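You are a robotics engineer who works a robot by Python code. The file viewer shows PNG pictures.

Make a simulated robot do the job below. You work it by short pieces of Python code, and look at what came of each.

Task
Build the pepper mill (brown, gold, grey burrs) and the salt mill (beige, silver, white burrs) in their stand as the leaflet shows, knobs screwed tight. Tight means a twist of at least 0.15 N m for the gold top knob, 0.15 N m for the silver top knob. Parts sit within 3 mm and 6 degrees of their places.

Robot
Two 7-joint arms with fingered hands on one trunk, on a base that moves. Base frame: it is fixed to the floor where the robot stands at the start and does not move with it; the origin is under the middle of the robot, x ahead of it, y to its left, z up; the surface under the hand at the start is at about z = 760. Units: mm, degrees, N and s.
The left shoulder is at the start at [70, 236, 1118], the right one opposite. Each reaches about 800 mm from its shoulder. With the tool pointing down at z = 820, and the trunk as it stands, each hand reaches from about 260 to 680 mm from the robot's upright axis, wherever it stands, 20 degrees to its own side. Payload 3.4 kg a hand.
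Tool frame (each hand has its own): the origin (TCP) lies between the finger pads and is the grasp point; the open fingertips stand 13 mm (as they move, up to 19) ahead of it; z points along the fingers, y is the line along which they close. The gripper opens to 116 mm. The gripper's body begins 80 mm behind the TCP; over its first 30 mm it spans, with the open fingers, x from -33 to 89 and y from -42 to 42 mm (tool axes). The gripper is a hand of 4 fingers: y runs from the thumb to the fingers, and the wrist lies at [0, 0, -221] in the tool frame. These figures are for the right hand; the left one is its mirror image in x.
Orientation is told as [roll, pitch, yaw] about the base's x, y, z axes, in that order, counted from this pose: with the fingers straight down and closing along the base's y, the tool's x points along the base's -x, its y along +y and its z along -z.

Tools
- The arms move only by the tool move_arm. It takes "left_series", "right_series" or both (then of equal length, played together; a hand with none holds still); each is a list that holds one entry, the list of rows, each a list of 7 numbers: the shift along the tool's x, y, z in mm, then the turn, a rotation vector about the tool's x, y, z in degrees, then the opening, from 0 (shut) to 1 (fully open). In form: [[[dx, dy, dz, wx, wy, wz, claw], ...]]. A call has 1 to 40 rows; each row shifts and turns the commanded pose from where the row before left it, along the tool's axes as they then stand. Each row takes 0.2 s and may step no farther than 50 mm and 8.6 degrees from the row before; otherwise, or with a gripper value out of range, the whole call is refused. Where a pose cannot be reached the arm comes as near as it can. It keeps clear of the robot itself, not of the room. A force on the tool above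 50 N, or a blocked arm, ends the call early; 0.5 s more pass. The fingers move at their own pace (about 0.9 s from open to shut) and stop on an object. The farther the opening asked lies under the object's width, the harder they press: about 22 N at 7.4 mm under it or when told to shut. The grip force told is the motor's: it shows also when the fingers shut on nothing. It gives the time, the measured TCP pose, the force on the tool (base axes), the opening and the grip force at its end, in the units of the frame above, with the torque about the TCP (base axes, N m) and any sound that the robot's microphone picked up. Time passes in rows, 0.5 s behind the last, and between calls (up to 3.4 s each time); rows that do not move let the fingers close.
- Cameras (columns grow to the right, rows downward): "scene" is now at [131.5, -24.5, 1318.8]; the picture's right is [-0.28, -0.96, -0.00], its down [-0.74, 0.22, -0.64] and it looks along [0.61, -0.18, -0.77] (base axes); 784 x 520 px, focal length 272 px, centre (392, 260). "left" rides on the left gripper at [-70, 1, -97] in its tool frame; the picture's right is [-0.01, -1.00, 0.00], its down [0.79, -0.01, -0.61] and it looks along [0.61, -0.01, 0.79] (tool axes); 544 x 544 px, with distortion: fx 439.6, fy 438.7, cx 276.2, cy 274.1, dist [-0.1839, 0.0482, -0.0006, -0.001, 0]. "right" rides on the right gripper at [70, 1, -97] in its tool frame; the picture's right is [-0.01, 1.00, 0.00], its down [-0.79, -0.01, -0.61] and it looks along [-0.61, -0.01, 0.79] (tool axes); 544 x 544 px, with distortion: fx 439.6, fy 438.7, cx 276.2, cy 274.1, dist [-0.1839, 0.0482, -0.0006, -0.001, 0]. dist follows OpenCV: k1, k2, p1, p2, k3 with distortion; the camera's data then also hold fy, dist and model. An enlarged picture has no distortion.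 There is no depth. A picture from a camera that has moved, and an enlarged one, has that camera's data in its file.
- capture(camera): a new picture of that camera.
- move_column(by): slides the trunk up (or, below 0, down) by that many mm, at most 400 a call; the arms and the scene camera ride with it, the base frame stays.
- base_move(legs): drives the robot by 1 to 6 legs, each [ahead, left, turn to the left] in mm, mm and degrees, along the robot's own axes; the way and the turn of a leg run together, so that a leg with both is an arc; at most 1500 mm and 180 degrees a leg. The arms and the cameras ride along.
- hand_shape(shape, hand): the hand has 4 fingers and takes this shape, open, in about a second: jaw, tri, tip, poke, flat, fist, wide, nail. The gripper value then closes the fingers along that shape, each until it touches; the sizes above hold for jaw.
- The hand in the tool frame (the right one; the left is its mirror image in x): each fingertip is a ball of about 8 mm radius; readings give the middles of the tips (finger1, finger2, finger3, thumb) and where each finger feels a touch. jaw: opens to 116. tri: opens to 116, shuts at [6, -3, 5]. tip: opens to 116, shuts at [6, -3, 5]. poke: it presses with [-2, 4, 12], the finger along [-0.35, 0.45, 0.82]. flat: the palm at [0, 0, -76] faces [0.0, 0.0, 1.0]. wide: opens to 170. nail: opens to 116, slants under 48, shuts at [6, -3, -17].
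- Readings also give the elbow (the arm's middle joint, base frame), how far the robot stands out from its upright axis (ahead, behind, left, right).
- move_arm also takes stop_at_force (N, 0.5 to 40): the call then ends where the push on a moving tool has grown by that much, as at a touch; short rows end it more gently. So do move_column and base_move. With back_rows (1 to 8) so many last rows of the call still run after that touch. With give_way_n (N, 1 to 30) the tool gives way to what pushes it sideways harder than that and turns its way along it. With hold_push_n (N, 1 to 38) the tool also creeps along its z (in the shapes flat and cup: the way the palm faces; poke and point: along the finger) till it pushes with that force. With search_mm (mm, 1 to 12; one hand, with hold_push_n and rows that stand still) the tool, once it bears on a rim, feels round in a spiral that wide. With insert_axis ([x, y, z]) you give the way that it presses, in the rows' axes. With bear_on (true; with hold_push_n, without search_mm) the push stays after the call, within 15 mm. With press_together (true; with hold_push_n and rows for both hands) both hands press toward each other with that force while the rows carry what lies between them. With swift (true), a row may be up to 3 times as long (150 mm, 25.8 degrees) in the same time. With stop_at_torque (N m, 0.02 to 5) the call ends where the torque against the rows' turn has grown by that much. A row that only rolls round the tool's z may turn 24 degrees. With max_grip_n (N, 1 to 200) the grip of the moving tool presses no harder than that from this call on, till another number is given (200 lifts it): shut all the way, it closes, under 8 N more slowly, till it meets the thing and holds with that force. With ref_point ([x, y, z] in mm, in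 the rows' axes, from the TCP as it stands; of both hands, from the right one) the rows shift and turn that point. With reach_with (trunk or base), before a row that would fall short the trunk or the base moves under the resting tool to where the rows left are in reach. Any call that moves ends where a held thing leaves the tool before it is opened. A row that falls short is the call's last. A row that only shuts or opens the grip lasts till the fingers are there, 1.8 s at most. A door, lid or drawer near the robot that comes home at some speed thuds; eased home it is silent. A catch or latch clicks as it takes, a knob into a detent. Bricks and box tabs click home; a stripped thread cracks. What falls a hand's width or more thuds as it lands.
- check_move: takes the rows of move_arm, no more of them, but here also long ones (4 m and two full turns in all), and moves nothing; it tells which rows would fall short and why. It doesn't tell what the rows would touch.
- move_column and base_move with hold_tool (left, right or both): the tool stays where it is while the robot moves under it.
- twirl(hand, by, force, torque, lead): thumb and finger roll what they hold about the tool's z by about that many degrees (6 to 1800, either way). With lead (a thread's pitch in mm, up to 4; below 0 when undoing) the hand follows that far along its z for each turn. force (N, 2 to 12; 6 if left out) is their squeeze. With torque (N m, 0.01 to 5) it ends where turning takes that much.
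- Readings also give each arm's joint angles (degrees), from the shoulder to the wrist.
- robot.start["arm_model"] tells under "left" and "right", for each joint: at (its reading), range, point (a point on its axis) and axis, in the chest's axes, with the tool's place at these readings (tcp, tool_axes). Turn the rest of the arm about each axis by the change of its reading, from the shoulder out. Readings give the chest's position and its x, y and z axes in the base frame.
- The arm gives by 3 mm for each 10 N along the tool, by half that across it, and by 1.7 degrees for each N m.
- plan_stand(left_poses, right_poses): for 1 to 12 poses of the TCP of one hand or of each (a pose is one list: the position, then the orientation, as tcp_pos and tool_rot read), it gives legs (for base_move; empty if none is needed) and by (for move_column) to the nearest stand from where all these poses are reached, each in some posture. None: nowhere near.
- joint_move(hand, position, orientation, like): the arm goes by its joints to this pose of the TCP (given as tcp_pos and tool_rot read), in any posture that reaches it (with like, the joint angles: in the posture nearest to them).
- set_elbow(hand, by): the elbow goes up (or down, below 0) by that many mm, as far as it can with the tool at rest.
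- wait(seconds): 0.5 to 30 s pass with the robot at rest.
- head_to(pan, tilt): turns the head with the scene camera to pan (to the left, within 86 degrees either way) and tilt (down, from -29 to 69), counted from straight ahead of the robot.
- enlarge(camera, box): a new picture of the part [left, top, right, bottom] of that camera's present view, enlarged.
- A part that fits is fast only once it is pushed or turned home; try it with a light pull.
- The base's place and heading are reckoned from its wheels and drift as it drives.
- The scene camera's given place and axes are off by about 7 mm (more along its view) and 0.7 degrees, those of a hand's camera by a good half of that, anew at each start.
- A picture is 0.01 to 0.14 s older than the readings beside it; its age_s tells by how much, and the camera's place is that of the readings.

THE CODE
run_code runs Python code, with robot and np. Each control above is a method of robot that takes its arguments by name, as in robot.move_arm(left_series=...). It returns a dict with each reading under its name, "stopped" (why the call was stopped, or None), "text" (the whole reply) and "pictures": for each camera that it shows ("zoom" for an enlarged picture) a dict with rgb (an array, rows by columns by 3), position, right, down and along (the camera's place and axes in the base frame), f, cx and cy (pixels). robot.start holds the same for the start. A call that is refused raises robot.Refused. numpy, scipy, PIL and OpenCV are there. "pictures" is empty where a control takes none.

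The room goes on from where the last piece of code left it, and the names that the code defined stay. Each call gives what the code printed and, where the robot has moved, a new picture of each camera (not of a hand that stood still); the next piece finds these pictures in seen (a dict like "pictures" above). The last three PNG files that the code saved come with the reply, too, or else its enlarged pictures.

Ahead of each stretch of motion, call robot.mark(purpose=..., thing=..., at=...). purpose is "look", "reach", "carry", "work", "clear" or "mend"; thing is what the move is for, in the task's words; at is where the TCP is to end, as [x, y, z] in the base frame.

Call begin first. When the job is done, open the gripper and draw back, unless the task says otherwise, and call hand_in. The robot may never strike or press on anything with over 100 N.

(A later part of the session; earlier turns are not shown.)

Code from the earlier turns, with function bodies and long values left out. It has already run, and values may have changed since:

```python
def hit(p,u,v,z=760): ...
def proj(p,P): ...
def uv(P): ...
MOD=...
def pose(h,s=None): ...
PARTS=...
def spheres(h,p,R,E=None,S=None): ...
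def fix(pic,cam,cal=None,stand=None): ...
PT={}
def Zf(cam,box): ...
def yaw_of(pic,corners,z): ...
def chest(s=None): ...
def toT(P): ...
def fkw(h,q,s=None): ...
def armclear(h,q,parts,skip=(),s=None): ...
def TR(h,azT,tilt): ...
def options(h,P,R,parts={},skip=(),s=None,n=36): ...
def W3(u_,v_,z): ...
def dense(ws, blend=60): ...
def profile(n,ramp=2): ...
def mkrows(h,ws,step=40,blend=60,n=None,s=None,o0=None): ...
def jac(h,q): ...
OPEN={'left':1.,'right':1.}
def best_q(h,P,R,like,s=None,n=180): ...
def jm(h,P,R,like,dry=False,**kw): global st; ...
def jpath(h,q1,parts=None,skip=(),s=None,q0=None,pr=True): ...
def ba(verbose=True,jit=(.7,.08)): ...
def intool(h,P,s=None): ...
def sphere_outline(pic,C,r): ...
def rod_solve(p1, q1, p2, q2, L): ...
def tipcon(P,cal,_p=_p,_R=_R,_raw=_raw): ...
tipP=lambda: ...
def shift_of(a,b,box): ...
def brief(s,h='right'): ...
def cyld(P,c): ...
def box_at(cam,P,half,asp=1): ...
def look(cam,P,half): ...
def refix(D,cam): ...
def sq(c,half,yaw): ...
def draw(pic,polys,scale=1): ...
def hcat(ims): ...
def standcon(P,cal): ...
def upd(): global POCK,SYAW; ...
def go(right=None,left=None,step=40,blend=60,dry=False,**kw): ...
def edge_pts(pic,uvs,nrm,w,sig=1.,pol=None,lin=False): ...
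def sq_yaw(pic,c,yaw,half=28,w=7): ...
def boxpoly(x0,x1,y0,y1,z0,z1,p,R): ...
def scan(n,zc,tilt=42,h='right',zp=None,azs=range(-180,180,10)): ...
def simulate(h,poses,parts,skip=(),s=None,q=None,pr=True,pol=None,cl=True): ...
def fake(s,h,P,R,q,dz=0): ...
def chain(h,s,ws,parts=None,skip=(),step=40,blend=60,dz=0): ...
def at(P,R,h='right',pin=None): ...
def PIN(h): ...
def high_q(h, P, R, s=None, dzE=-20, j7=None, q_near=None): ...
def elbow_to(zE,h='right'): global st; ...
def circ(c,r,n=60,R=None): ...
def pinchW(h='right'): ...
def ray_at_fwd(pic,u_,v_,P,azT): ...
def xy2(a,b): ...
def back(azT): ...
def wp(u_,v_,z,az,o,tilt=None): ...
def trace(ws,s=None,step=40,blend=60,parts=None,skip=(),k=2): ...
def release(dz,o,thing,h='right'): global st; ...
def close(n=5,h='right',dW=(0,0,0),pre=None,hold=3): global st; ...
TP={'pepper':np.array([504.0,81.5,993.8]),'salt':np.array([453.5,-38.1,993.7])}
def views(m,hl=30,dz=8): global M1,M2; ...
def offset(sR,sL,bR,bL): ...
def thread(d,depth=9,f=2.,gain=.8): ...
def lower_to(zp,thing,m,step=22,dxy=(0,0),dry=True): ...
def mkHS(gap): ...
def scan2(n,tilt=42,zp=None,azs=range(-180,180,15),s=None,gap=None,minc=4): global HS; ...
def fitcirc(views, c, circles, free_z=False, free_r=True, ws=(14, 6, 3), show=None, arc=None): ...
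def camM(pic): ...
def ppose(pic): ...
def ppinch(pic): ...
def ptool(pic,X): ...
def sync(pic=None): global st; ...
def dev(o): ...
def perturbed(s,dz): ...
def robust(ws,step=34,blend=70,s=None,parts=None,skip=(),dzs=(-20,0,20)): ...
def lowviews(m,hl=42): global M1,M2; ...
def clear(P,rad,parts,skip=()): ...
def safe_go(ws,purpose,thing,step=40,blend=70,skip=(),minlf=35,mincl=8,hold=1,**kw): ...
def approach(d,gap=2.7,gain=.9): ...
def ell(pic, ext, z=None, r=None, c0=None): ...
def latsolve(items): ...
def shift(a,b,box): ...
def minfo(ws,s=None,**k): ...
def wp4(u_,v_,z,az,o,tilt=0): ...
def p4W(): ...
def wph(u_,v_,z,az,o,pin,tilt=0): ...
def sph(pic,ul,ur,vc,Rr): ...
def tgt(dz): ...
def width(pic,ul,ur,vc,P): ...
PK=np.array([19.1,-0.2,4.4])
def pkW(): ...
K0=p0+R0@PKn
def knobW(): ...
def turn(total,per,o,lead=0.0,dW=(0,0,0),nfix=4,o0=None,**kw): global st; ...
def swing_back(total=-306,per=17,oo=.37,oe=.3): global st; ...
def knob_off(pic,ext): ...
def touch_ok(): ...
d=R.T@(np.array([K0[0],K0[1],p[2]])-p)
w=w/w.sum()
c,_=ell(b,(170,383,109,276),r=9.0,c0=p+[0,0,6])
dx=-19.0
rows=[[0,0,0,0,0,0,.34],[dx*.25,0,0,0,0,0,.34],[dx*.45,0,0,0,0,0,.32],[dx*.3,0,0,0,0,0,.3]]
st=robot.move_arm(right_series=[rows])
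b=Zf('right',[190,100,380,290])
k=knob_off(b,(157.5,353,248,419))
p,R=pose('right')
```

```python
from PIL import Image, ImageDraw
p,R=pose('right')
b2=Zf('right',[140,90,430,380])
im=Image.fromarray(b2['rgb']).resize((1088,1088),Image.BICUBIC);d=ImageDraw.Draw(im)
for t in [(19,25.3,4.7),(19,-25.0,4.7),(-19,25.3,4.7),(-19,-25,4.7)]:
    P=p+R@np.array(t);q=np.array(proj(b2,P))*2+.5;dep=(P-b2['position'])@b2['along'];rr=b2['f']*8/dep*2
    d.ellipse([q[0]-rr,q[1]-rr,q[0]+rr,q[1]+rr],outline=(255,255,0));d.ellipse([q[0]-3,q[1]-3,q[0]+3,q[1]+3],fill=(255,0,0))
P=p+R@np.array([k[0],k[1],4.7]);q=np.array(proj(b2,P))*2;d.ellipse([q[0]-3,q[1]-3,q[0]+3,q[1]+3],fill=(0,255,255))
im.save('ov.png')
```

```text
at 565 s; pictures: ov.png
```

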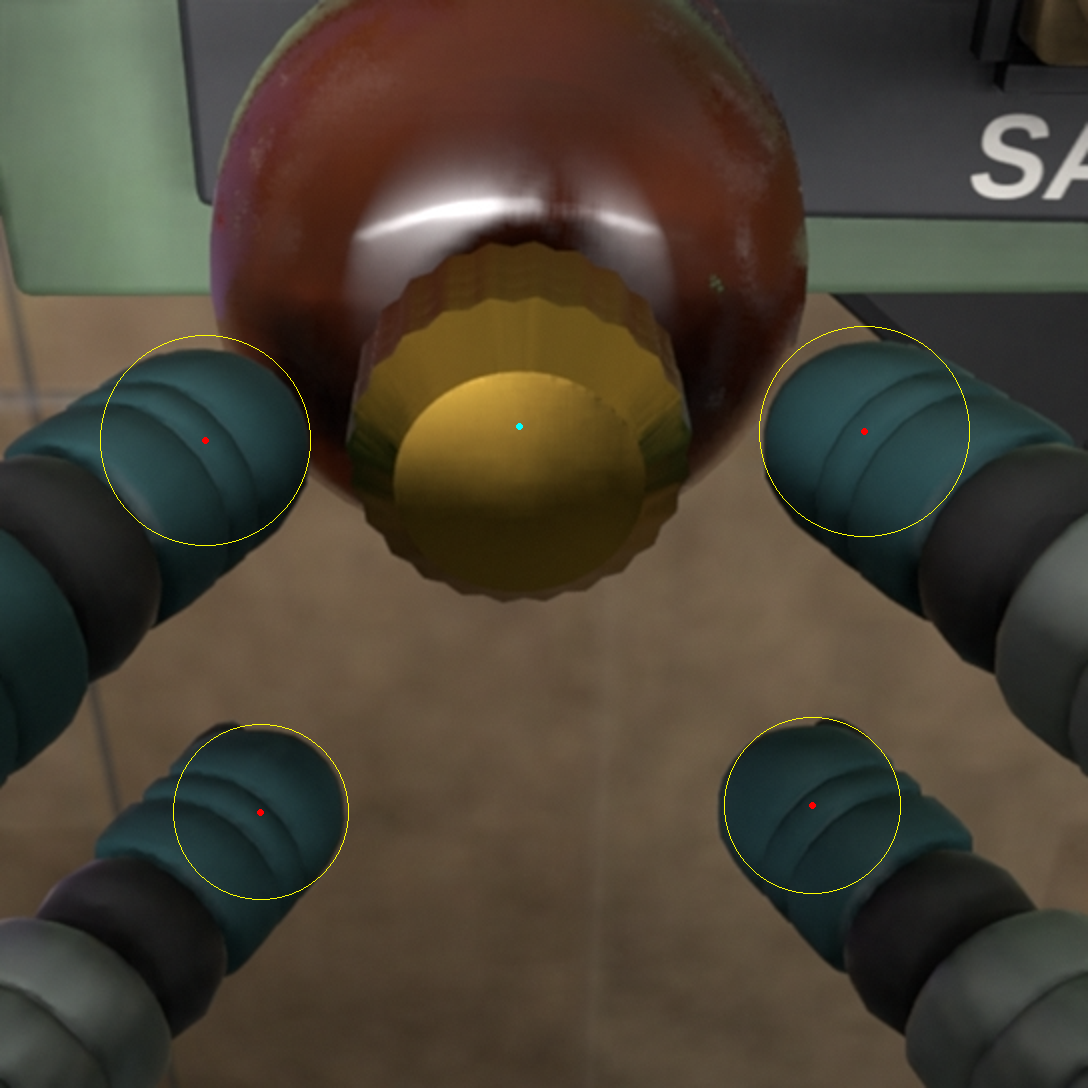

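```python
p,R=pose('right')
dW=R@np.array([1.1,-0.9,0])
robot.mark(purpose='mend',thing='gold top knob',at=list(map(float,p+dW)))
close(22,dW=dW,pre=.24,hold=3)
b=Zf('right',[190,100,380,290])
a=look('left',TP['pepper']+np.array([0,0,6]),36)
```

```text
566.1 [486.1, 88.2, 1003.1] [0.2, -0.2, 159.4] gap 20.8 grip 0.0 touch None F [0.0, 0.5, 0.7] [0.04, -0.04, -0.16] T [-0.01, -0.02, 0.01] stopped None []
[[18.8, 21.4, 4.2], [-18.8, 9.7, 4.0], [-19.4, -7.5, 4.5], [19.0, -22.8, 3.9]]
at 566 s; pictures: scene, right, 968_zoom.png, 970_zoom.png
```

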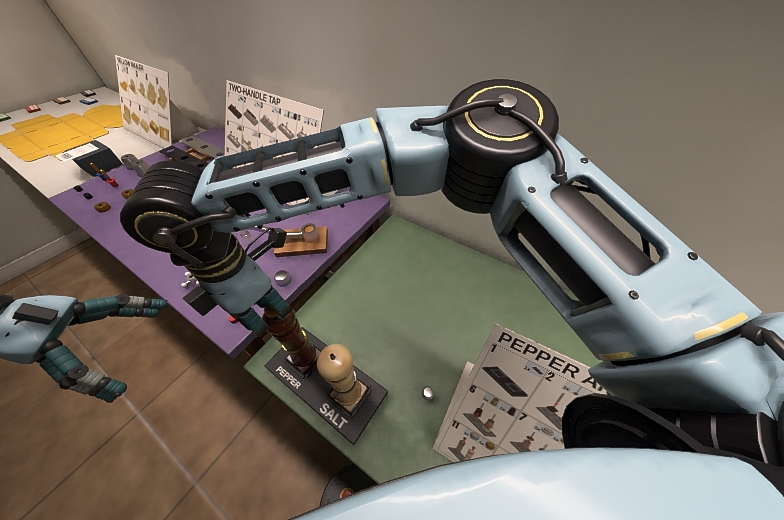

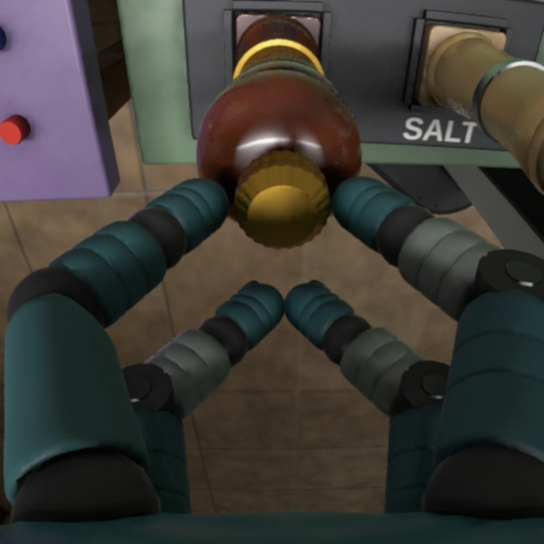

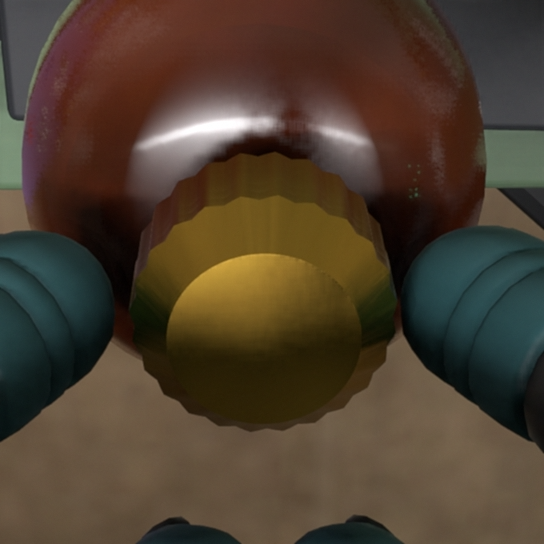

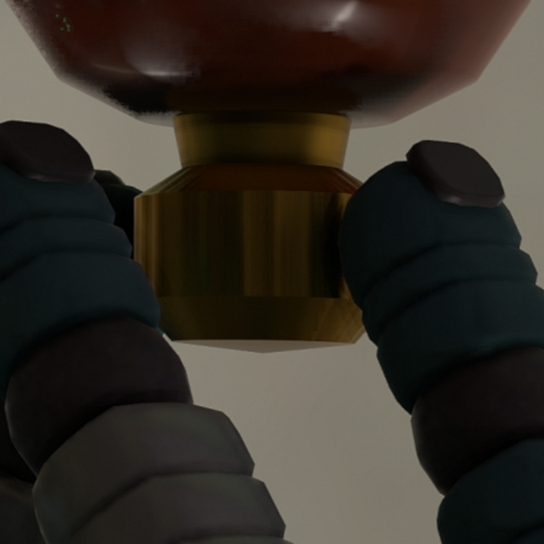

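```python
k=knob_off(b,(166,361.5,253,424))
st=robot.move_arm(right_series=[[[0,0,0,0,0,0,0.]]*2],max_grip_n=22)
brief(st);print(st['right_fingertips'])
b=Zf('right',[190,100,380,290])
```

```text
centre [ 503.7   82.8 1005.7] uv [  94.4 -114.6 1005.7] r 9.0 res [-0.1  0.1  0.1 -0.1]
knob top in tool [18.41 -1.12 -2.65]
567.1 [486.4, 88.3, 1002.8] [0.3, -0.2, 159.3] gap 16.0 grip 21.8 touch [[18.9, 10.8, 4.1], None, None, [18.3, -13.3, 3.6]] F [-0.1, -0.1, -0.2] [0.6, -0.44, -0.04] T [0.01, 0.02, -0.03] stopped None []
[[18.4, 16.2, 4.1], [-18.9, 5.0, 4.2], [-19.4, -5.5, 3.7], [18.5, -18.2, 3.4]]
at 567 s; pictures: scene, right, 973_zoom.png
```

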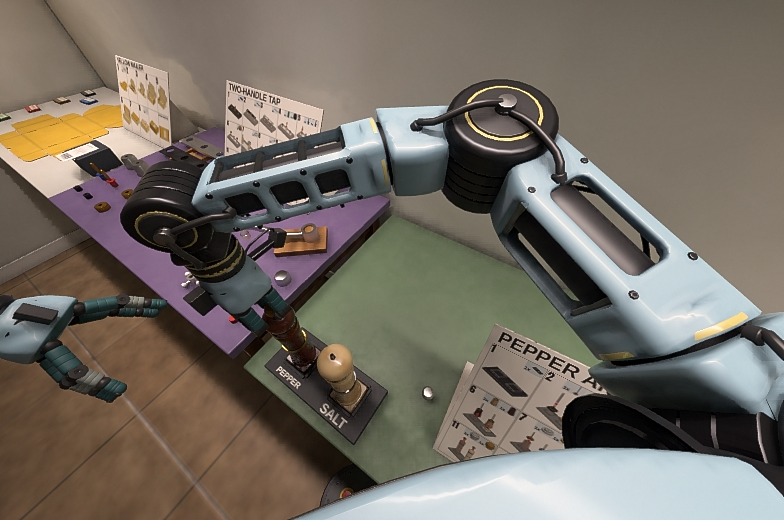

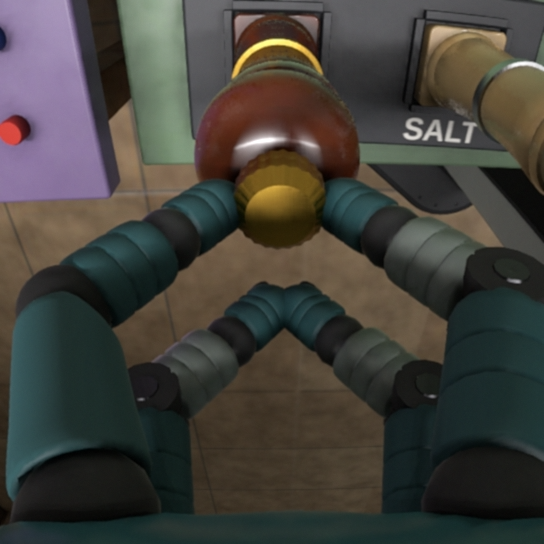

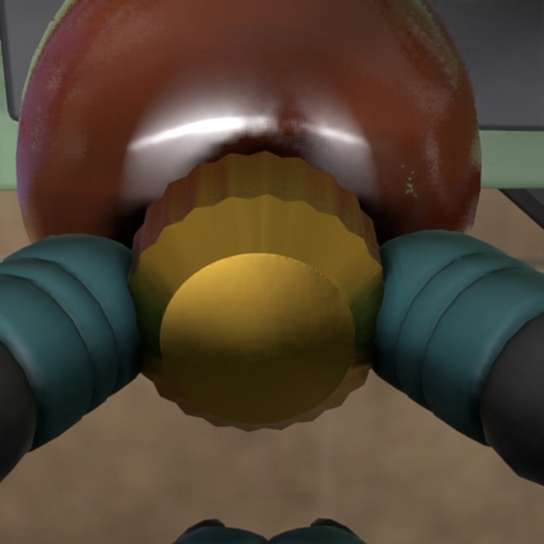

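```python
PKn=np.array([18.5,-1.2,4.0])
robot.mark(purpose='work',thing='gold top knob',at=list(map(float,pose('right')[0])))
turn(18,2,0,stop_at_torque=0.19,max_grip_n=22)
brief(st);print(st['right_fingertips'],st['right_joint angles'],knobW())
b=Zf('right',[190,100,380,290])
c=look('left',[503.5,81.5,793],56)
```

```text
570.6 [488.0, 94.7, 1002.4] [0.1, 0.1, 142.4] gap 16.0 grip 22.2 touch [[18.8, 11.0, 4.2], None, None, [18.4, -12.1, 3.3]] F [0.3, -0.6, 0.4] None T [0.0, 0.03, 0.18] stopped stopped in row 9 (right hand): the torque grew by the amount asked; the commanded pose is now the measured one ['stopped in row 9 (right hand): the torque grew by the amount asked; the commanded pose is now the measured one']
[[18.4, 16.2, 4.1], [-18.9, 5.0, 4.2], [-19.4, -5.5, 3.7], [17.7, -18.2, 3.6]] [105.7, -5.6, -99.8, 82.0, -72.9, 81.5, 61.5] [503.39  84.35 998.43]
at 571 s; pictures: scene, right, 976_zoom.png, 978_zoom.png
```

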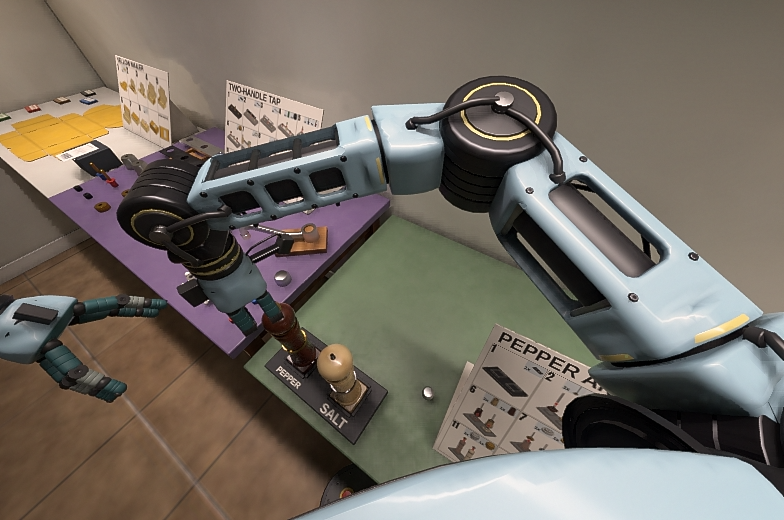

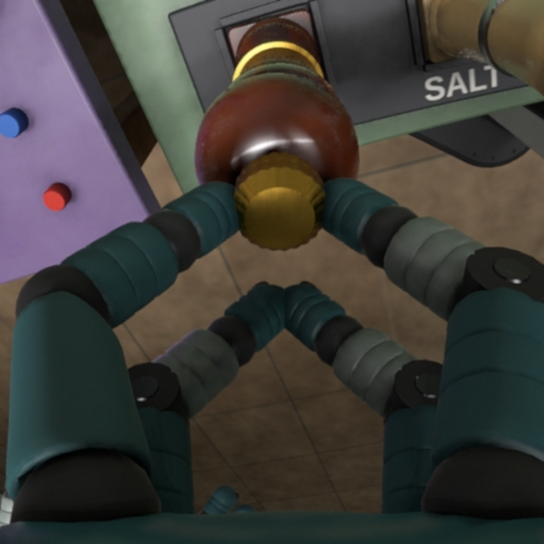

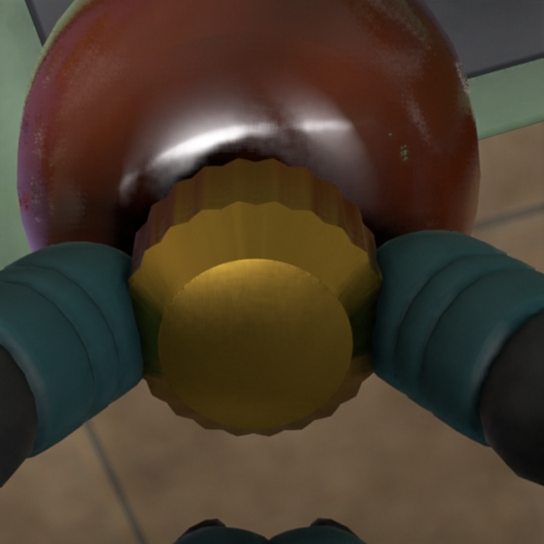

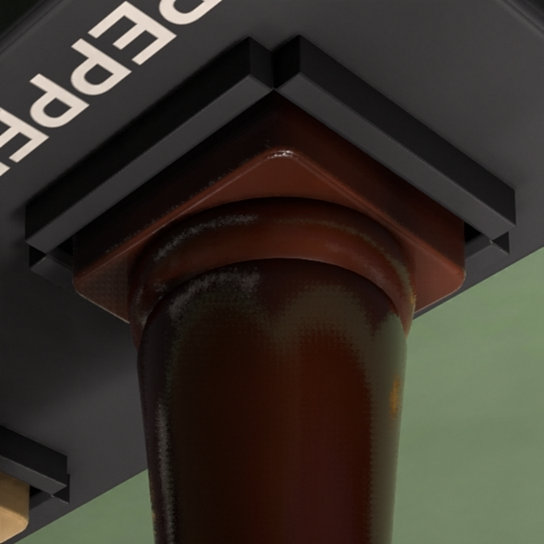

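```python
turn(6,2,0,stop_at_torque=0.08,max_grip_n=22)
brief(st);print(st['right_fingertips'],st['right_joint angles'],knobW())
b=Zf('right',[190,100,380,290])
c=look('left',[503.5,81.5,793],56)
```

```text
571.8 [490.3, 96.0, 1002.0] [0.4, 0.2, 136.5] gap 16.0 grip 22.4 touch [[17.4, 10.9, 3.5], None, None, [19.1, -12.3, 3.5]] F [0.3, -0.2, -0.4] None T [0.05, -0.01, 0.22] stopped None []
[[18.4, 16.2, 4.1], [-18.9, 5.0, 4.2], [-19.4, -5.5, 3.7], [17.7, -18.2, 3.6]] [105.8, -6.1, -100.2, 80.8, -72.2, 81.5, 66.4] [504.54  84.11 998.06]
at 572 s; pictures: scene, right, 981_zoom.png, 983_zoom.png
```

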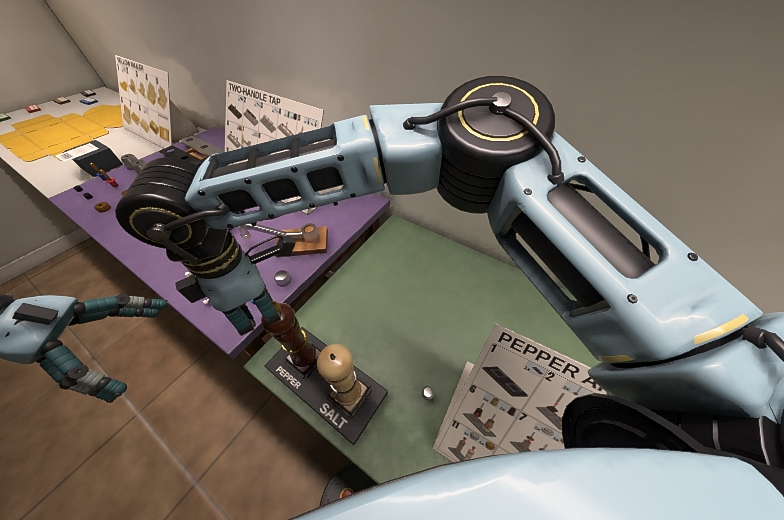

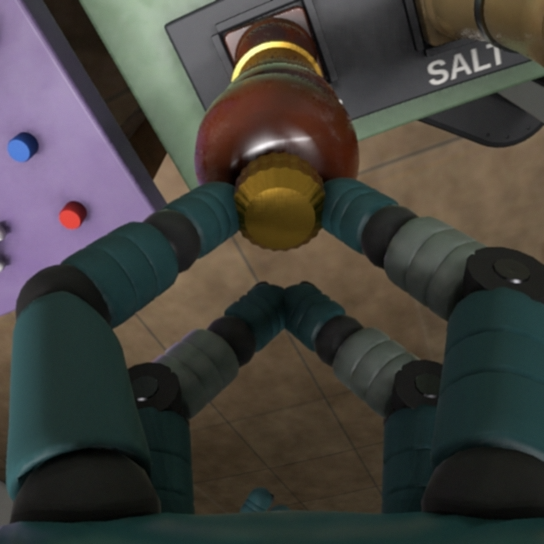

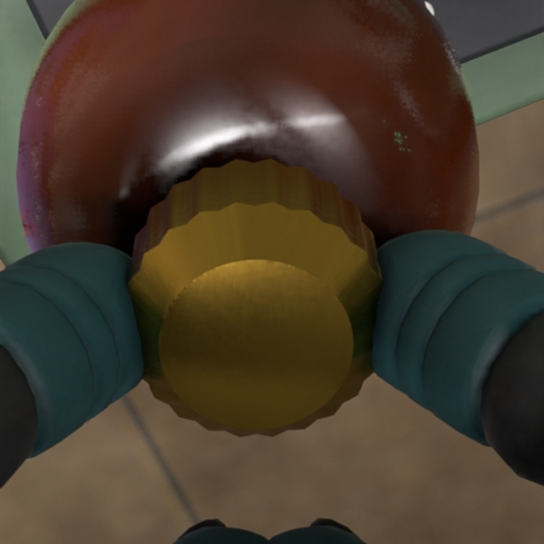

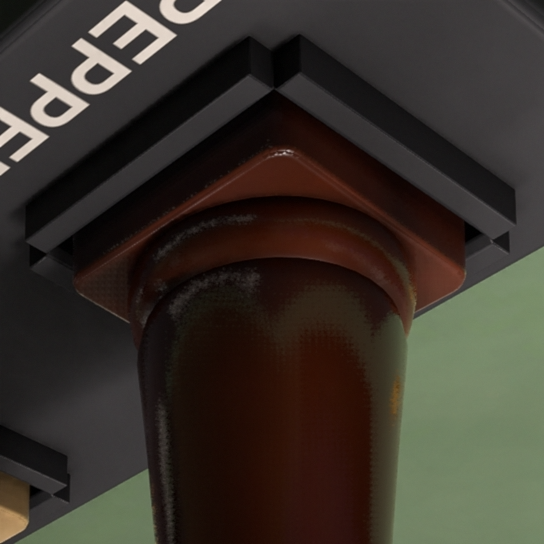

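```python
c2=look('left',[503.5,81.5,790],48)
from PIL import Image
im=(np.clip((c2['rgb']/255.)**0.55*1.15,0,1)*255).astype('uint8')
Image.fromarray(im).resize((1088,1088),Image.BICUBIC).save('base.png')
```

```text
at 572 s; pictures: base.png
```

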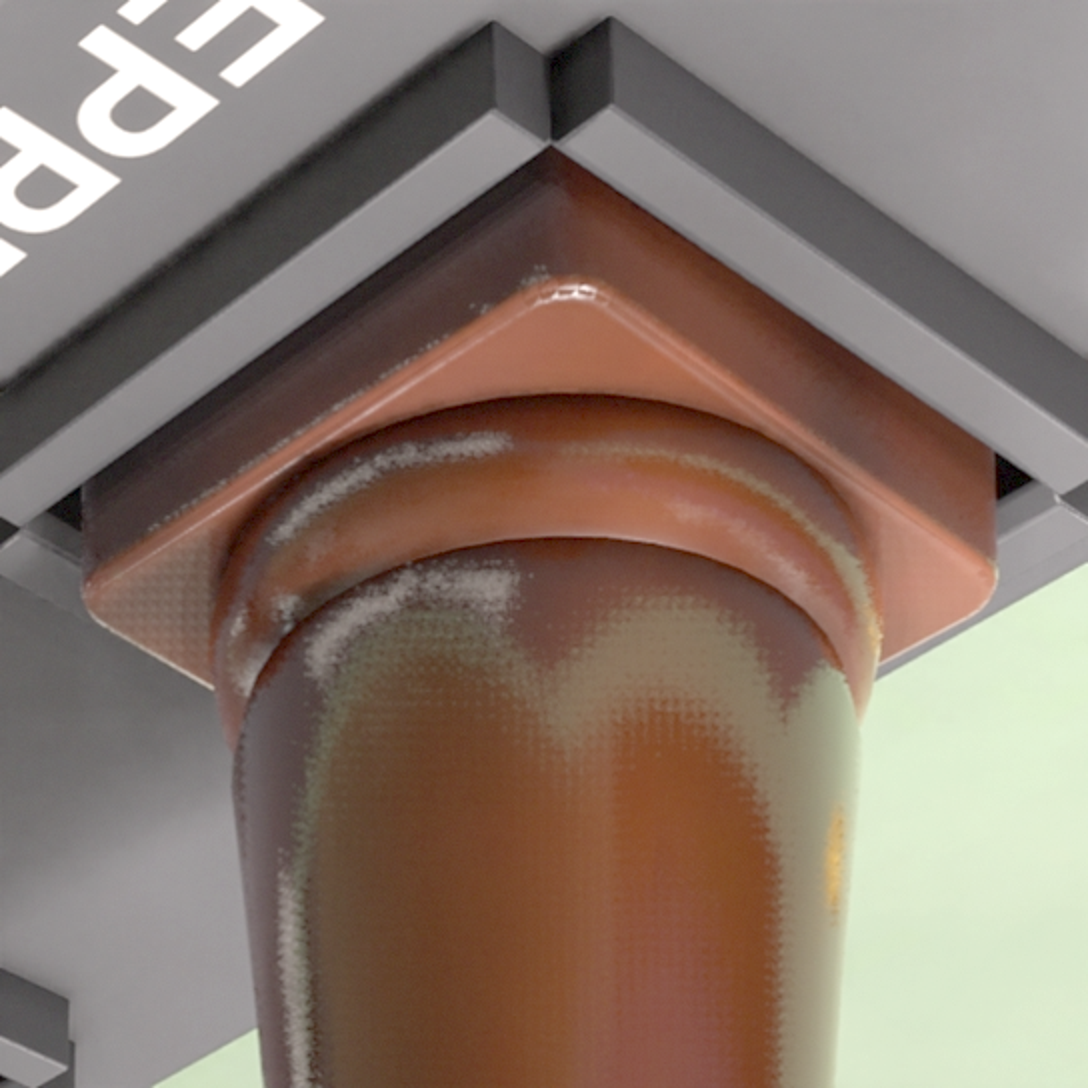

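```python
def H2(pic,q,z): return hit(pic,q[0]/2-.25,q[1]/2-.25,z)
def ang(pic,q0,q1,z):
    d=H2(pic,q1,z)-H2(pic,q0,z);return np.degrees(np.arctan2(d[1],d[0])),np.linalg.norm(d)
zp=None
for z in (783,786,789):
    print(z,'pocket L',ang(c2,(552,146),(18,528),z),'R',ang(c2,(552,146),(1060,496),z))
print('base L',ang(c2,(520,296),(100,576),797),'R',ang(c2,(620,296),(985,562),797))
print('base far L',ang(c2,(95,618),(212,688),797),'far R',ang(c2,(985,604),(882,662),797))
for z in (783,786,789): print(np.round((H2(c2,(18,528),z)+H2(c2,(1060,496),z))/2,1))
for z in (793,796,799,802): print(z,np.round((H2(c2,(82,596),z)+H2(c2,(998,580),z))/2,1),np.linalg.norm(H2(c2,(82,596),z)-H2(c2,(998,580),z)))
```

```text
783 pocket L (np.float64(-112.96603697327558), np.float64(60.600473427384536)) R (np.float64(-22.604170837034655), np.float64(60.190875153711914))
786 pocket L (np.float64(-112.96603697327554), np.float64(59.820805285804866)) R (np.float64(-22.604170837034626), np.float64(59.41647678490423))
789 pocket L (np.float64(-112.96603697327558), np.float64(59.041137144225296)) R (np.float64(-22.604170837034616), np.float64(58.64207841609649))
base L (np.float64(-113.87180184358868), np.float64(45.198156968718585)) R (np.float64(-24.89732873270158), np.float64(44.157240563389124))
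base far L (np.float64(-25.553768920594592), np.float64(13.434010888566444)) far R (np.float64(-112.66791239637), np.float64(10.487710062014564))
[504.6  79.1 783. ]
[502.9  82.9 786. ]
[501.2  86.7 789. ]
793 [503.1  83.  793. ] 74.07882768828931
796 [501.4  86.9 796. ] 73.08304615457222
799 [499.6  90.9 799. ] 72.08726462085518
802 [497.8  94.9 802. ] 71.0914830871382
at 572 s; pictures: none, as the robot has not moved
```

```python
print(PARTS); print(PT['silvknob'], uv(PT['silvknob']))
```

```text
{'silvknob': (np.float64(177.94203223177138), np.float64(-384.967434129651), 13, np.float64(19.85756368417367)), 'pepshaft': (np.float64(94.8367676232996), np.float64(-116.46171390453682), 4, 233), 'saltshaft': (np.float64(89.77355918498539), np.float64(-246.22927690038148), 4, 233), 'pepbody': (95, -116, 28, 224), 'saltbody': (89.5, -246, 28, 224)}
[ 488.39 -199.73  780.3 ] [ 177.98 -384.89  780.3 ]
at 572 s; pictures: none, as the robot has not moved
```

```python
PARTS['pepbody']=(95,-116,28,248); 
for t in (0,8,15,22):
    print('tilt',t); scan2('silvknob',t,12,range(-180,180,20),gap=40,minc=-5)
s1=look('scene',PT['silvknob'],60)
```

```text
tilt 0
tilt 8
tilt 15
tilt 22
at 572 s; pictures: 988_zoom.png
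```

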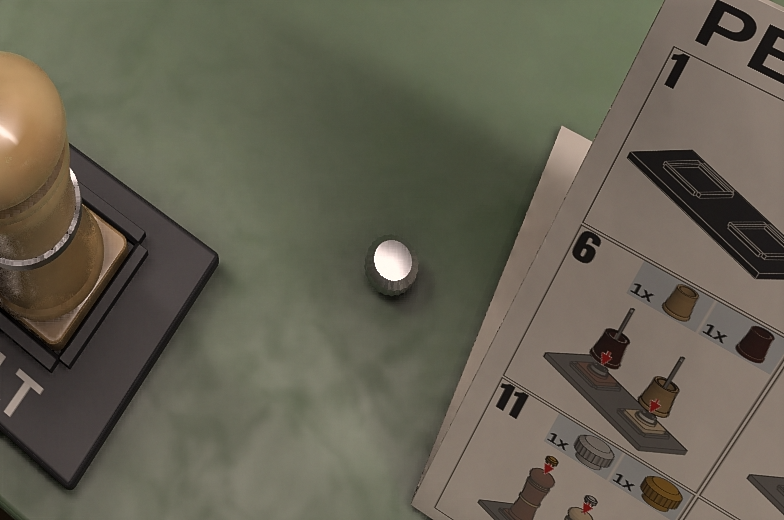

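```python
c=PARTS['silvknob'];HS=mkHS(40)
for t in (-20,-10,0,10,20,30,40,50):
    row=[]
    for az in range(-180,180,20):
        R=TR('right',az,t);P=at(W3(c[0],c[1],772),R);S=spheres('right',P,R);ch=clear(toT(S[0]),S[1],PARTS,('silvknob',))
        row.append(f'{az}:{round(ch[0])}{ch[1][0]}')
    print(t,' '.join(row))
for t in (30,38,46):
    print('tilt',t); scan2('silvknob',t,12,range(-180,180,15),gap=40,minc=0)
```

```text
-20 -180:-3l -160:-8l -140:-18l -120:-28l -100:-26l -80:-27l -60:-44l -40:-21l -20:-4l 0:19l 20:15l 40:12l 60:13l 80:18l 100:11s 120:-4s 140:6s 160:10l
-10 -180:-3l -160:-5l -140:-15l -120:-19l -100:-22l -80:-26l -60:-29l -40:-33l -20:-18l 0:2l 20:15l 40:3l 60:-5l 80:1l 100:-5l 120:0l 140:11l 160:11l
0 -180:-2l -160:-1l -140:-6l -120:-2l -100:-13l -80:-6l -60:-4l -40:-1l -20:6l 0:12l 20:19l 40:2l 60:-14l 80:-7l 100:-10l 120:7l 140:10l 160:9l
10 -180:1l -160:3l -140:7l -120:6l -100:-3l -80:0l -60:4l -40:6l -20:6l 0:6l 20:8l 40:8l 60:-11l 80:-9l 100:-3l 120:6l 140:5l 160:6l
20 -180:1l -160:14l -140:21l -120:20l -100:17l -80:10l -60:2l -40:9l -20:11l 0:6l 20:0l 40:-3l 60:-11l 80:-13l 100:-15l 120:-24l 140:-34l 160:-19l
30 -180:13l -160:27l -140:37l -120:33l -100:27l -80:12s -60:-4s -40:6s -20:9l 0:5l 20:-2l 40:-14l 60:-17l 80:-24l 100:-29l 120:-45l 140:-22l 160:-4l
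40 -180:20l -160:29l -140:39l -120:36l -100:28l -80:-6s -60:-37s -40:-17s -20:9l 0:4l 20:0l 40:-18l 60:-28l 80:-25l 100:-34l 120:-22l 140:6l 160:7l
50 -180:26l -160:31l -140:40l -120:39l -100:31l -80:-9s -60:-45s -40:-24s -20:7l 0:4l 20:1l 40:-14l 60:-30l 80:-28l 100:-44l 120:2l 140:5l 160:14l
tilt 30
silvknob -135 hand 38 leaflet  | [  93   33 -137  115  -73   54  -21] Ez1185 leaf25 mg10 | [  93   33 -137  115  107  -54  159] Ez1185 leaf25 mg10
silvknob -120 hand 33 leaflet  | [  90   30 -133  114  -76   61  -29] Ez1177 leaf31 mg14 | [  90   30 -133  114  104  -61  151] Ez1177 leaf30 mg14
silvknob -105 hand 27 leaflet  | [  88   26 -131  113  -81   68  -37] Ez1169 leaf28 mg16 | [  88   26 -131  113   99  -68  143] Ez1169 leaf28 mg16
tilt 38
silvknob -165 hand 28 leaflet  | [  62   56 -104  114  -79   63   -8] Ez1107 leaf28 mg30 | [  89   46 -136  114  119  -46  164] Ez1172 leaf28 mg8
silvknob -150 hand 33 leaflet  | [  87   41 -132  110  -64   56  -22] Ez1163 leaf33 mg15 | [  87   41 -132  110  116  -56  158] Ez1163 leaf33 mg14
silvknob -135 hand 41 leaflet  | [  90   32 -135  107  -62   60  -32] Ez1173 leaf41 mg12 | [  90   32 -135  107  118  -60  148] Ez1173 leaf41 mg12
silvknob -120 hand 35 leaflet  | [  92   23 -138  105  -61   62  -40] Ez1183 leaf36 mg9 | [  92   23 -138  105  119  -62  140] Ez1183 leaf36 mg9
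silvknob -105 hand 29 leaflet  | [  90   19 -135  105  -68   69  -45] Ez1174 leaf29 mg12 | [  79   27 -122  105  102  -80  139] Ez1133 leaf29 mg25
silvknob -90 hand 17 saltbody  | [  77   23 -121  105  -85   87  -47] Ez1123 leaf27 mg26 | [  77   23 -121  105   95  -87  133] Ez1123 leaf27 mg26
tilt 46
silvknob -165 hand 29 leaflet  | [ 50  55 -90 107 -74  72 -16] Ez1080 leaf29 mg37 | [ 50  55 -90 107 106 -72 164] Ez1080 leaf29 mg8
silvknob -150 hand 35 leaflet  | [ 52  48 -90 102 -77  82 -22] Ez1068 leaf35 mg33 | [ 52  48 -90 102 103 -82 158] Ez1068 leaf35 mg14
silvknob -135 hand 42 leaflet  | [  75   37 -118   99  -65   76  -34] Ez1119 leaf42 mg29 | [  75   37 -118   99  115  -76  146] Ez1119 leaf42 mg26
silvknob -120 hand 38 leaflet  | [  88   20 -136   97  -54   70  -46] Ez1165 leaf38 mg11 | [  88   20 -136   97  126  -70  134] Ez1165 leaf38 mg11
silvknob -105 hand 31 leaflet  | [  90   12 -139   96  -56   73  -53] Ez1173 leaf31 mg8 | [  86   16 -133   96  118  -78  130] Ez1155 leaf31 mg14
silvknob -90 hand 16 saltbody  | [  74   18 -119   96  -80   94  -51] Ez1106 leaf28 mg21 | [  74   18 -119   96  100  -94  129] Ez1106 leaf28 mg21
at 572 s; pictures: none, as the robot has not moved
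```

```python
HS=mkHS(42)
k0=uv(knobW());print(k0)
def wk(u_,v_,z,az,o,tilt): return wph(u_,v_,z,az,o,PK,tilt)
print(PK)
for azp,tp in ((225,38),(215,38),(220,34)):
    ws=[wk(k0[0],k0[1],1032,160,.37,0),wk(175,-215,1030,195,.37,18),wk(205,-345,890,azp,.37,tp),wk(180,-383,803,azp,.37,tp)]
    print(azp,tp)
    s1_=chain('right',st,ws,skip=('pepbody','pepshaft','silvknob'))
    s2_=chain('right',s1_,[wk(178,-385,772.5,azp,.3,tp)],skip=('silvknob',))
    s3_=chain('right',s2_,[wk(180,-380,830,azp,0,tp),wk(165,-310,1030,205,0,tp),wk(90,-246,1025,190,0,tp)],skip=('silvknob',))
trace(ws,skip=('silvknob',))
```

```text
[  94.65 -113.08  998.06]
[19.1 -0.2  4.4]
225 38
right 17 rows; min clear 21 saltbody row 9 leaflet 29 maxerr 0.1 end q [  71.   45. -107.  111.  -77.   80.  -23.] elbow [ 396. -542. 1119.] min mg 17
right 1 rows; min clear 28 leaflet row 0 leaflet 28 maxerr 0.0 end q [  68.   43. -109.  107.  -80.   77.  -25.] elbow [ 390. -536. 1105.] min mg 37
right 12 rows; min clear 15 leaflet row 2 leaflet 15 maxerr 0.2 end q [ 93.  32. -89. 114. -53.  72.  25.] elbow [ 388. -474. 1209.] min mg 25
215 38
right 17 rows; min clear 20 saltbody row 9 leaflet 24 maxerr 0.1 end q [  70.   49. -107.  113.  -76.   75.  -18.] elbow [ 398. -563. 1121.] min mg 17
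right 1 rows; min clear 27 leaflet row 0 leaflet 27 maxerr 0.0 end q [  67.   47. -108.  109.  -78.   72.  -20.] elbow [ 394. -556. 1108.] min mg 35
right 12 rows; min clear 14 leaflet row 2 leaflet 14 maxerr 0.2 end q [ 93.  32. -89. 114. -53.  72.  25.] elbow [ 388. -474. 1209.] min mg 24
220 34
right 17 rows; min clear 20 saltbody row 9 leaflet 21 maxerr 0.1 end q [  72.   48. -108.  116.  -81.   75.  -17.] elbow [ 399. -556. 1125.] min mg 17
right 1 rows; min clear 17 leaflet row 0 leaflet 17 maxerr 0.0 end q [  69.   46. -110.  112.  -83.   72.  -19.] elbow [ 394. -550. 1112.] min mg 32
right 12 rows; min clear 13 leaflet row 2 leaflet 13 maxerr 0.2 end q [ 95.  31. -90. 115. -56.  73.  29.] elbow [ 385. -469. 1216.] min mg 22
    [106.  -6. -99.  80. -72.  82.  65.] [ 261. -346. 1266.] -9 pepbody 153
    [107.   1. -96.  87. -70.  83.  57.] [ 289. -366. 1273.] 14 pepbody 152
    [104.  14. -94.  98. -69.  83.  43.] [ 337. -406. 1261.] 19 pepbody 144
    [100.  26. -91. 105. -66.  84.  28.] [ 370. -447. 1242.] 42 pepbody 136
    [ 95.  35. -92. 111. -65.  85.  13.] [ 392. -486. 1215.] 26 saltbody 125
    [ 88.  42. -96. 115. -66.  85.  -1.] [ 402. -520. 1185.] 30 saltbody 79
    [  81.   47. -100.  116.  -70.   84.  -14.] [ 405. -545. 1160.] 38 leaflet 38
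    [  75.   48. -106.  116.  -78.   78.  -17.] [ 401. -555. 1135.] 26 leaflet 26
    [  72.   48. -108.  116.  -81.   75.  -17.] [ 399. -556. 1125.] 21 leaflet 21
at 572 s; pictures: none, as the robot has not moved
```

```python
import io,contextlib
def simq(s,ws,skip=(),step=40,blend=60):
    ps=mkrows('right',ws,step,blend,s=s)[1];L=simulate('right',ps,PARTS,skip,s=s,pr=False);return L,fake(s,'right',ws[-1][0],ws[-1][1],L[-1][0],0)
rg=MOD['right']['rng']
def summ(L): 
    k=int(np.argmin([l[1][0] for l in L]));return f"{round(L[k][1][0])}{L[k][1][1][:4]}@{k} lf{round(min(l[1][2] for l in L))} mg{round(min(min((l[0]-rg[:,0]).min(),(rg[:,1]-l[0]).min()) for l in L))} e{round(max(l[2] for l in L),1)}"
for tp in (38,44,50):
  for azp in (215,225,235,245):
    ws=[wk(k0[0],k0[1],1035,160,.37,0),wk(185,-215,1035,200,.37,22),wk(215,-335,890,azp,.37,tp),wk(185,-378,803,azp,.37,tp)]
    L1,sa=simq(st,ws,('pepbody','pepshaft','silvknob'))
    L2,sb=simq(sa,[wk(178,-385,772.5,azp,.3,tp)],('silvknob',))
    L3,sc=simq(sb,[wk(200,-345,850,azp,0,tp),wk(190,-280,1035,210,0,tp),wk(90,-246,1025,190,0,tp)],('silvknob',))
    print(tp,azp,'|',summ(L1),'|',summ(L2),L2[-1][0].round(),'|',summ(L3),L3[-1][0].round())
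```

```text
38 215 | 30leaf@16 lf30 mg17 e0.1 | 27leaf@0 lf27 mg35 e0.0 [  66.   47. -107.  109.  -79.   73.  -20.] | 29leaf@0 lf29 mg22 e0.2 [ 92.  32. -89. 114. -53.  73.  26.]
38 225 | 31salt@10 lf34 mg17 e0.1 | 28leaf@0 lf28 mg37 e0.0 [  67.   43. -107.  107.  -80.   78.  -25.] | 30salt@11 lf31 mg21 e0.2 [ 92.  32. -89. 114. -53.  73.  26.]
38 235 | 32salt@10 lf33 mg17 e0.1 | 22leaf@0 lf22 mg33 e0.0 [  68.   39. -108.  106.  -82.   82.  -30.] | 26leaf@0 lf26 mg20 e0.2 [ 92.  32. -89. 114. -53.  73.  26.]
38 245 | 30salt@10 lf31 mg17 e0.1 | 20leaf@0 lf20 mg30 e0.0 [  69.   35. -110.  105.  -84.   85.  -35.] | 24leaf@0 lf24 mg19 e0.2 [ 93.  32. -90. 114. -53.  72.  25.]
44 215 | 31leaf@16 lf31 mg17 e0.1 | 37leaf@0 lf37 mg38 e0.0 [  64.   45. -105.  103.  -73.   77.  -25.] | 30salt@11 lf36 mg20 e0.2 [ 89.  34. -88. 112. -49.  72.  21.]
44 225 | 31salt@9 lf36 mg17 e0.1 | 34leaf@0 lf34 mg33 e0.0 [  65.   41. -106.  101.  -75.   82.  -30.] | 30salt@11 lf37 mg19 e0.2 [ 90.  34. -89. 112. -49.  72.  21.]
44 235 | 33salt@10 lf39 mg17 e0.1 | 31leaf@0 lf31 mg29 e0.0 [  67.   36. -108.   99.  -76.   86.  -34.] | 30salt@11 lf34 mg18 e0.2 [ 91.  34. -90. 112. -49.  72.  20.]
44 245 | 32salt@10 lf38 mg14 e0.1 | 31leaf@0 lf31 mg26 e0.0 [  68.   31. -110.   98.  -78.   89.  -39.] | 30salt@11 lf34 mg16 e0.2 [ 93.  34. -92. 112. -47.  71.  19.]
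50 215 | 33leaf@16 lf33 mg17 e0.1 | 38leaf@0 lf38 mg34 e0.0 [  62.   43. -104.   97.  -68.   81.  -30.] | 30salt@11 lf38 mg17 e0.2 [ 87.  35. -88. 110. -45.  72.  16.]
50 225 | 33salt@10 lf37 mg17 e0.1 | 43leaf@0 lf43 mg29 e0.0 [  64.   38. -105.   94.  -70.   86.  -34.] | 30salt@11 lf43 mg16 e0.2 [ 88.  35. -89. 110. -44.  72.  16.]
50 235 | 31salt@10 lf43 mg14 e0.1 | 39leaf@0 lf39 mg25 e0.0 [  66.   33. -108.   93.  -71.   90.  -38.] | 30salt@11 lf42 mg15 e0.2 [ 90.  35. -91. 110. -43.  71.  14.]
50 245 | 32salt@10 lf40 mg10 e0.1 | 33leaf@0 lf33 mg23 e0.0 [  68.   28. -111.   91.  -73.   92.  -42.] | 30salt@11 lf36 mg13 e0.2 [ 92.  35. -94. 110. -41.  70.  13.]
at 572 s; pictures: none, as the robot has not moved
```

```python
PARTS['pepbody']=(95,-116,28,222); PARTS['pepknob']=(94.6,-114.5,13,248); PARTS.pop('pepshaft',None)
HS=mkHS(44)
azp,tp=225,44
azn=pose('right'); 
ws=[wk(k0[0],k0[1],1042,157,.37,0),wk(185,-215,1040,200,.37,22),wk(215,-335,890,azp,.37,tp),wk(183,-380,801,azp,.37,tp)]
L,_=simq(st,ws,('silvknob',),step=40,blend=40)
for l in L[:8]: print(round(l[1][0]),l[1][1],end=' | ')
print(summ(L))
print(robot.check_move(right_series=[mkrows('right',ws,40,40)[0]])['text'][:300])
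for r in mkrows('right',ws,40,40)[0]: print(np.round(r,1))
```

```text
7 pepknob | 18 pepknob | 27 pepknob | 27 pepknob | 29 pepknob | 34 pepknob | 48 pepknob | 65 saltbody | 7pepk@0 lf35 mg17 e0.1
every row is in reach
right fingertips at the last pose, as now bent (base frame): [[499.0, -211.0, 801.0], [470.0, -213.0, 827.0], [466.0, -203.0, 827.0], [485.0, -180.0, 802.0]]
[ -0.1  -0.1 -10.2   0.1  -0.   -0.    0.1]
[  0.6   0.1 -22.9   0.2  -0.2  -0.4   0.3]
[ 13.5   7.1 -11.9  -0.8  -2.2  -4.5   0.4]
[18.4 11.9 -1.3 -1.2 -3.1 -6.3  0.4]
[16.9 13.8 -2.  -1.2 -3.1 -6.3  0.4]
[15.1 15.6 -2.5 -1.2 -3.1 -6.3  0.4]
[13.2 17.3 -3.  -1.2 -3.1 -6.3  0.4]
[11.  18.7 -3.2 -1.2 -3.1 -6.3  0.4]
[ 9.3 21.2  4.6 -1.7 -3.4 -5.8  0.4]
[ 9.3 24.3 20.  -2.4 -4.  -4.8  0.4]
[10.  25.2 28.2 -2.8 -4.4 -4.3  0.4]
[10.4 24.6 28.6 -2.8 -4.4 -4.3  0.4]
[10.7 24.  29.  -2.8 -4.4 -4.3  0.4]
[ 9.7 18.  32.  -2.  -3.1 -3.   0.4]
[ 8.7  7.9 36.3 -0.6 -1.  -0.9  0.4]
[ 7.3  3.  33.   0.   0.   0.   0.4]
[ 4.5  1.8 20.3  0.   0.   0.   0.4]
[1.7 0.7 7.6 0.  0.  0.  0.4]
at 572 s; pictures: scene
```

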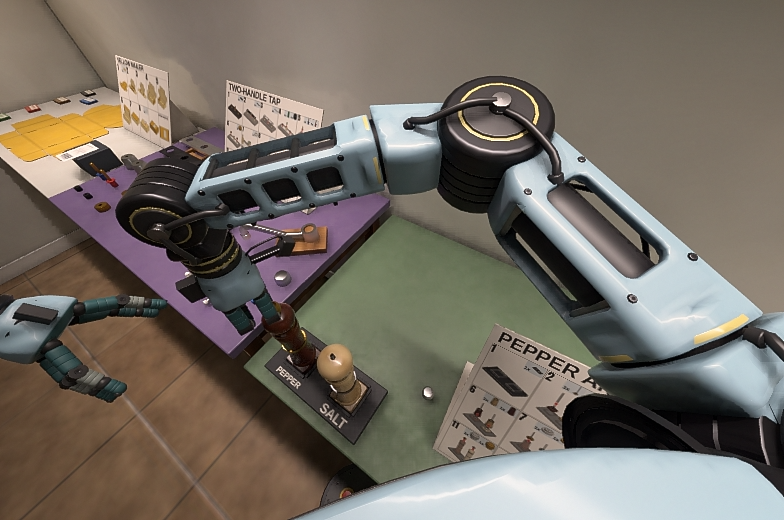

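```python
p,R=pose('right')
robot.mark(purpose='clear',thing='gold top knob',at=list(map(float,p)))
st=robot.move_arm(right_series=[[[0,0,0,0,0,0,.37]]]);OPEN['right']=.37;brief(st)
ws=[wk(k0[0],k0[1],1042,157,.37,0),wk(185,-215,1040,200,.37,22),wk(215,-335,890,azp,.37,tp),wk(186,-377,808,azp,.37,tp)]
ok=safe_go(ws,'reach','silver top knob',step=40,blend=40,skip=('silvknob',),minlf=28,mincl=3)
if ok:
    print(armclear('right',np.array(st['right_joint angles']),PARTS,('silvknob',)))
    b=look('right',W3(178,-385,775),32)
    a=look('left',[503.5,81.5,900],130)
```

```text
573.0 [490.6, 96.1, 1002.4] [0.5, 0.4, 136.3] gap 43.6 grip 0.1 touch None F [-0.1, 0.1, 0.2] [-0.46, -0.15, -0.21] T [0.0, -0.01, 0.0] stopped None []
right 18 rows; min clear 7 pepknob row 0 leaflet 35 maxerr 0.1 end q [  69.   42. -104.  104.  -72.   85.  -28.] elbow [ 391. -534. 1110.] min mg 17
right tcp [ 487.3 -200.1  823.5] err [-1.73 -0.34 -0.93] [ 0.45 -0.12  0.05] gap 43.7 grip 0.0 F [-0.4, 0.2, -0.3] 
   q [67.6, 42.8, -102.5, 105.0, -73.0, 85.3, -27.1] elbow [639.8, -416.3, 1108.9] tips [[18.5, 29.7, 3.8], [-19.6, 28.8, 5.1], [-19.0, -29.1, 3.9], [17.9, -30.6, 4.0]]
stopped None ["right joints allow a turn about the tool's z of: [210.0, -140.0]"] chest [207.8, -193.7, 1195.4]
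(np.float64(32.6872351225674), 'leaflet', np.float64(32.6872351225674))
at 577 s; pictures: scene, right, 995_zoom.png, 997_zoom.png
```

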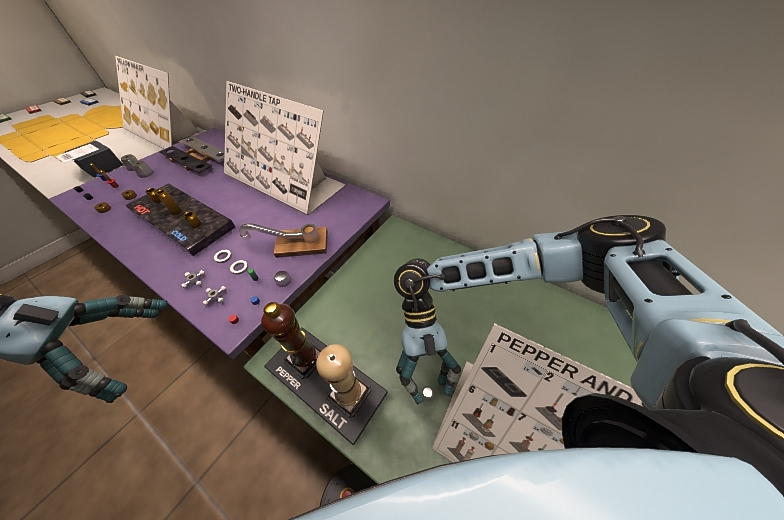

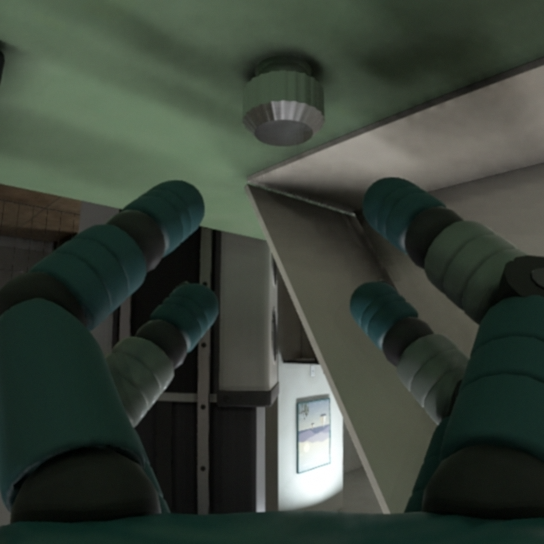

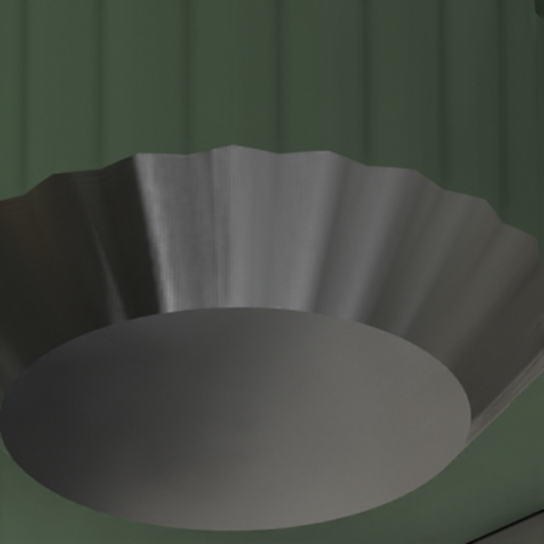

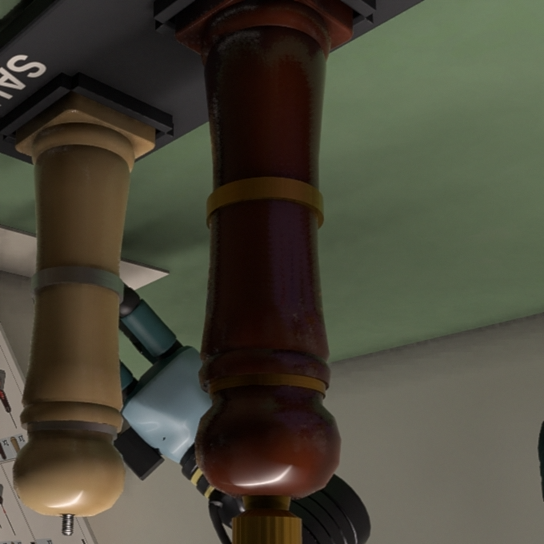

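```python
b=Zf('right',[224,35,344,155])
s1=look('scene',PT['silvknob'],30)
```

```text
at 577 s; pictures: 999_zoom.png, 1001_zoom.png
```

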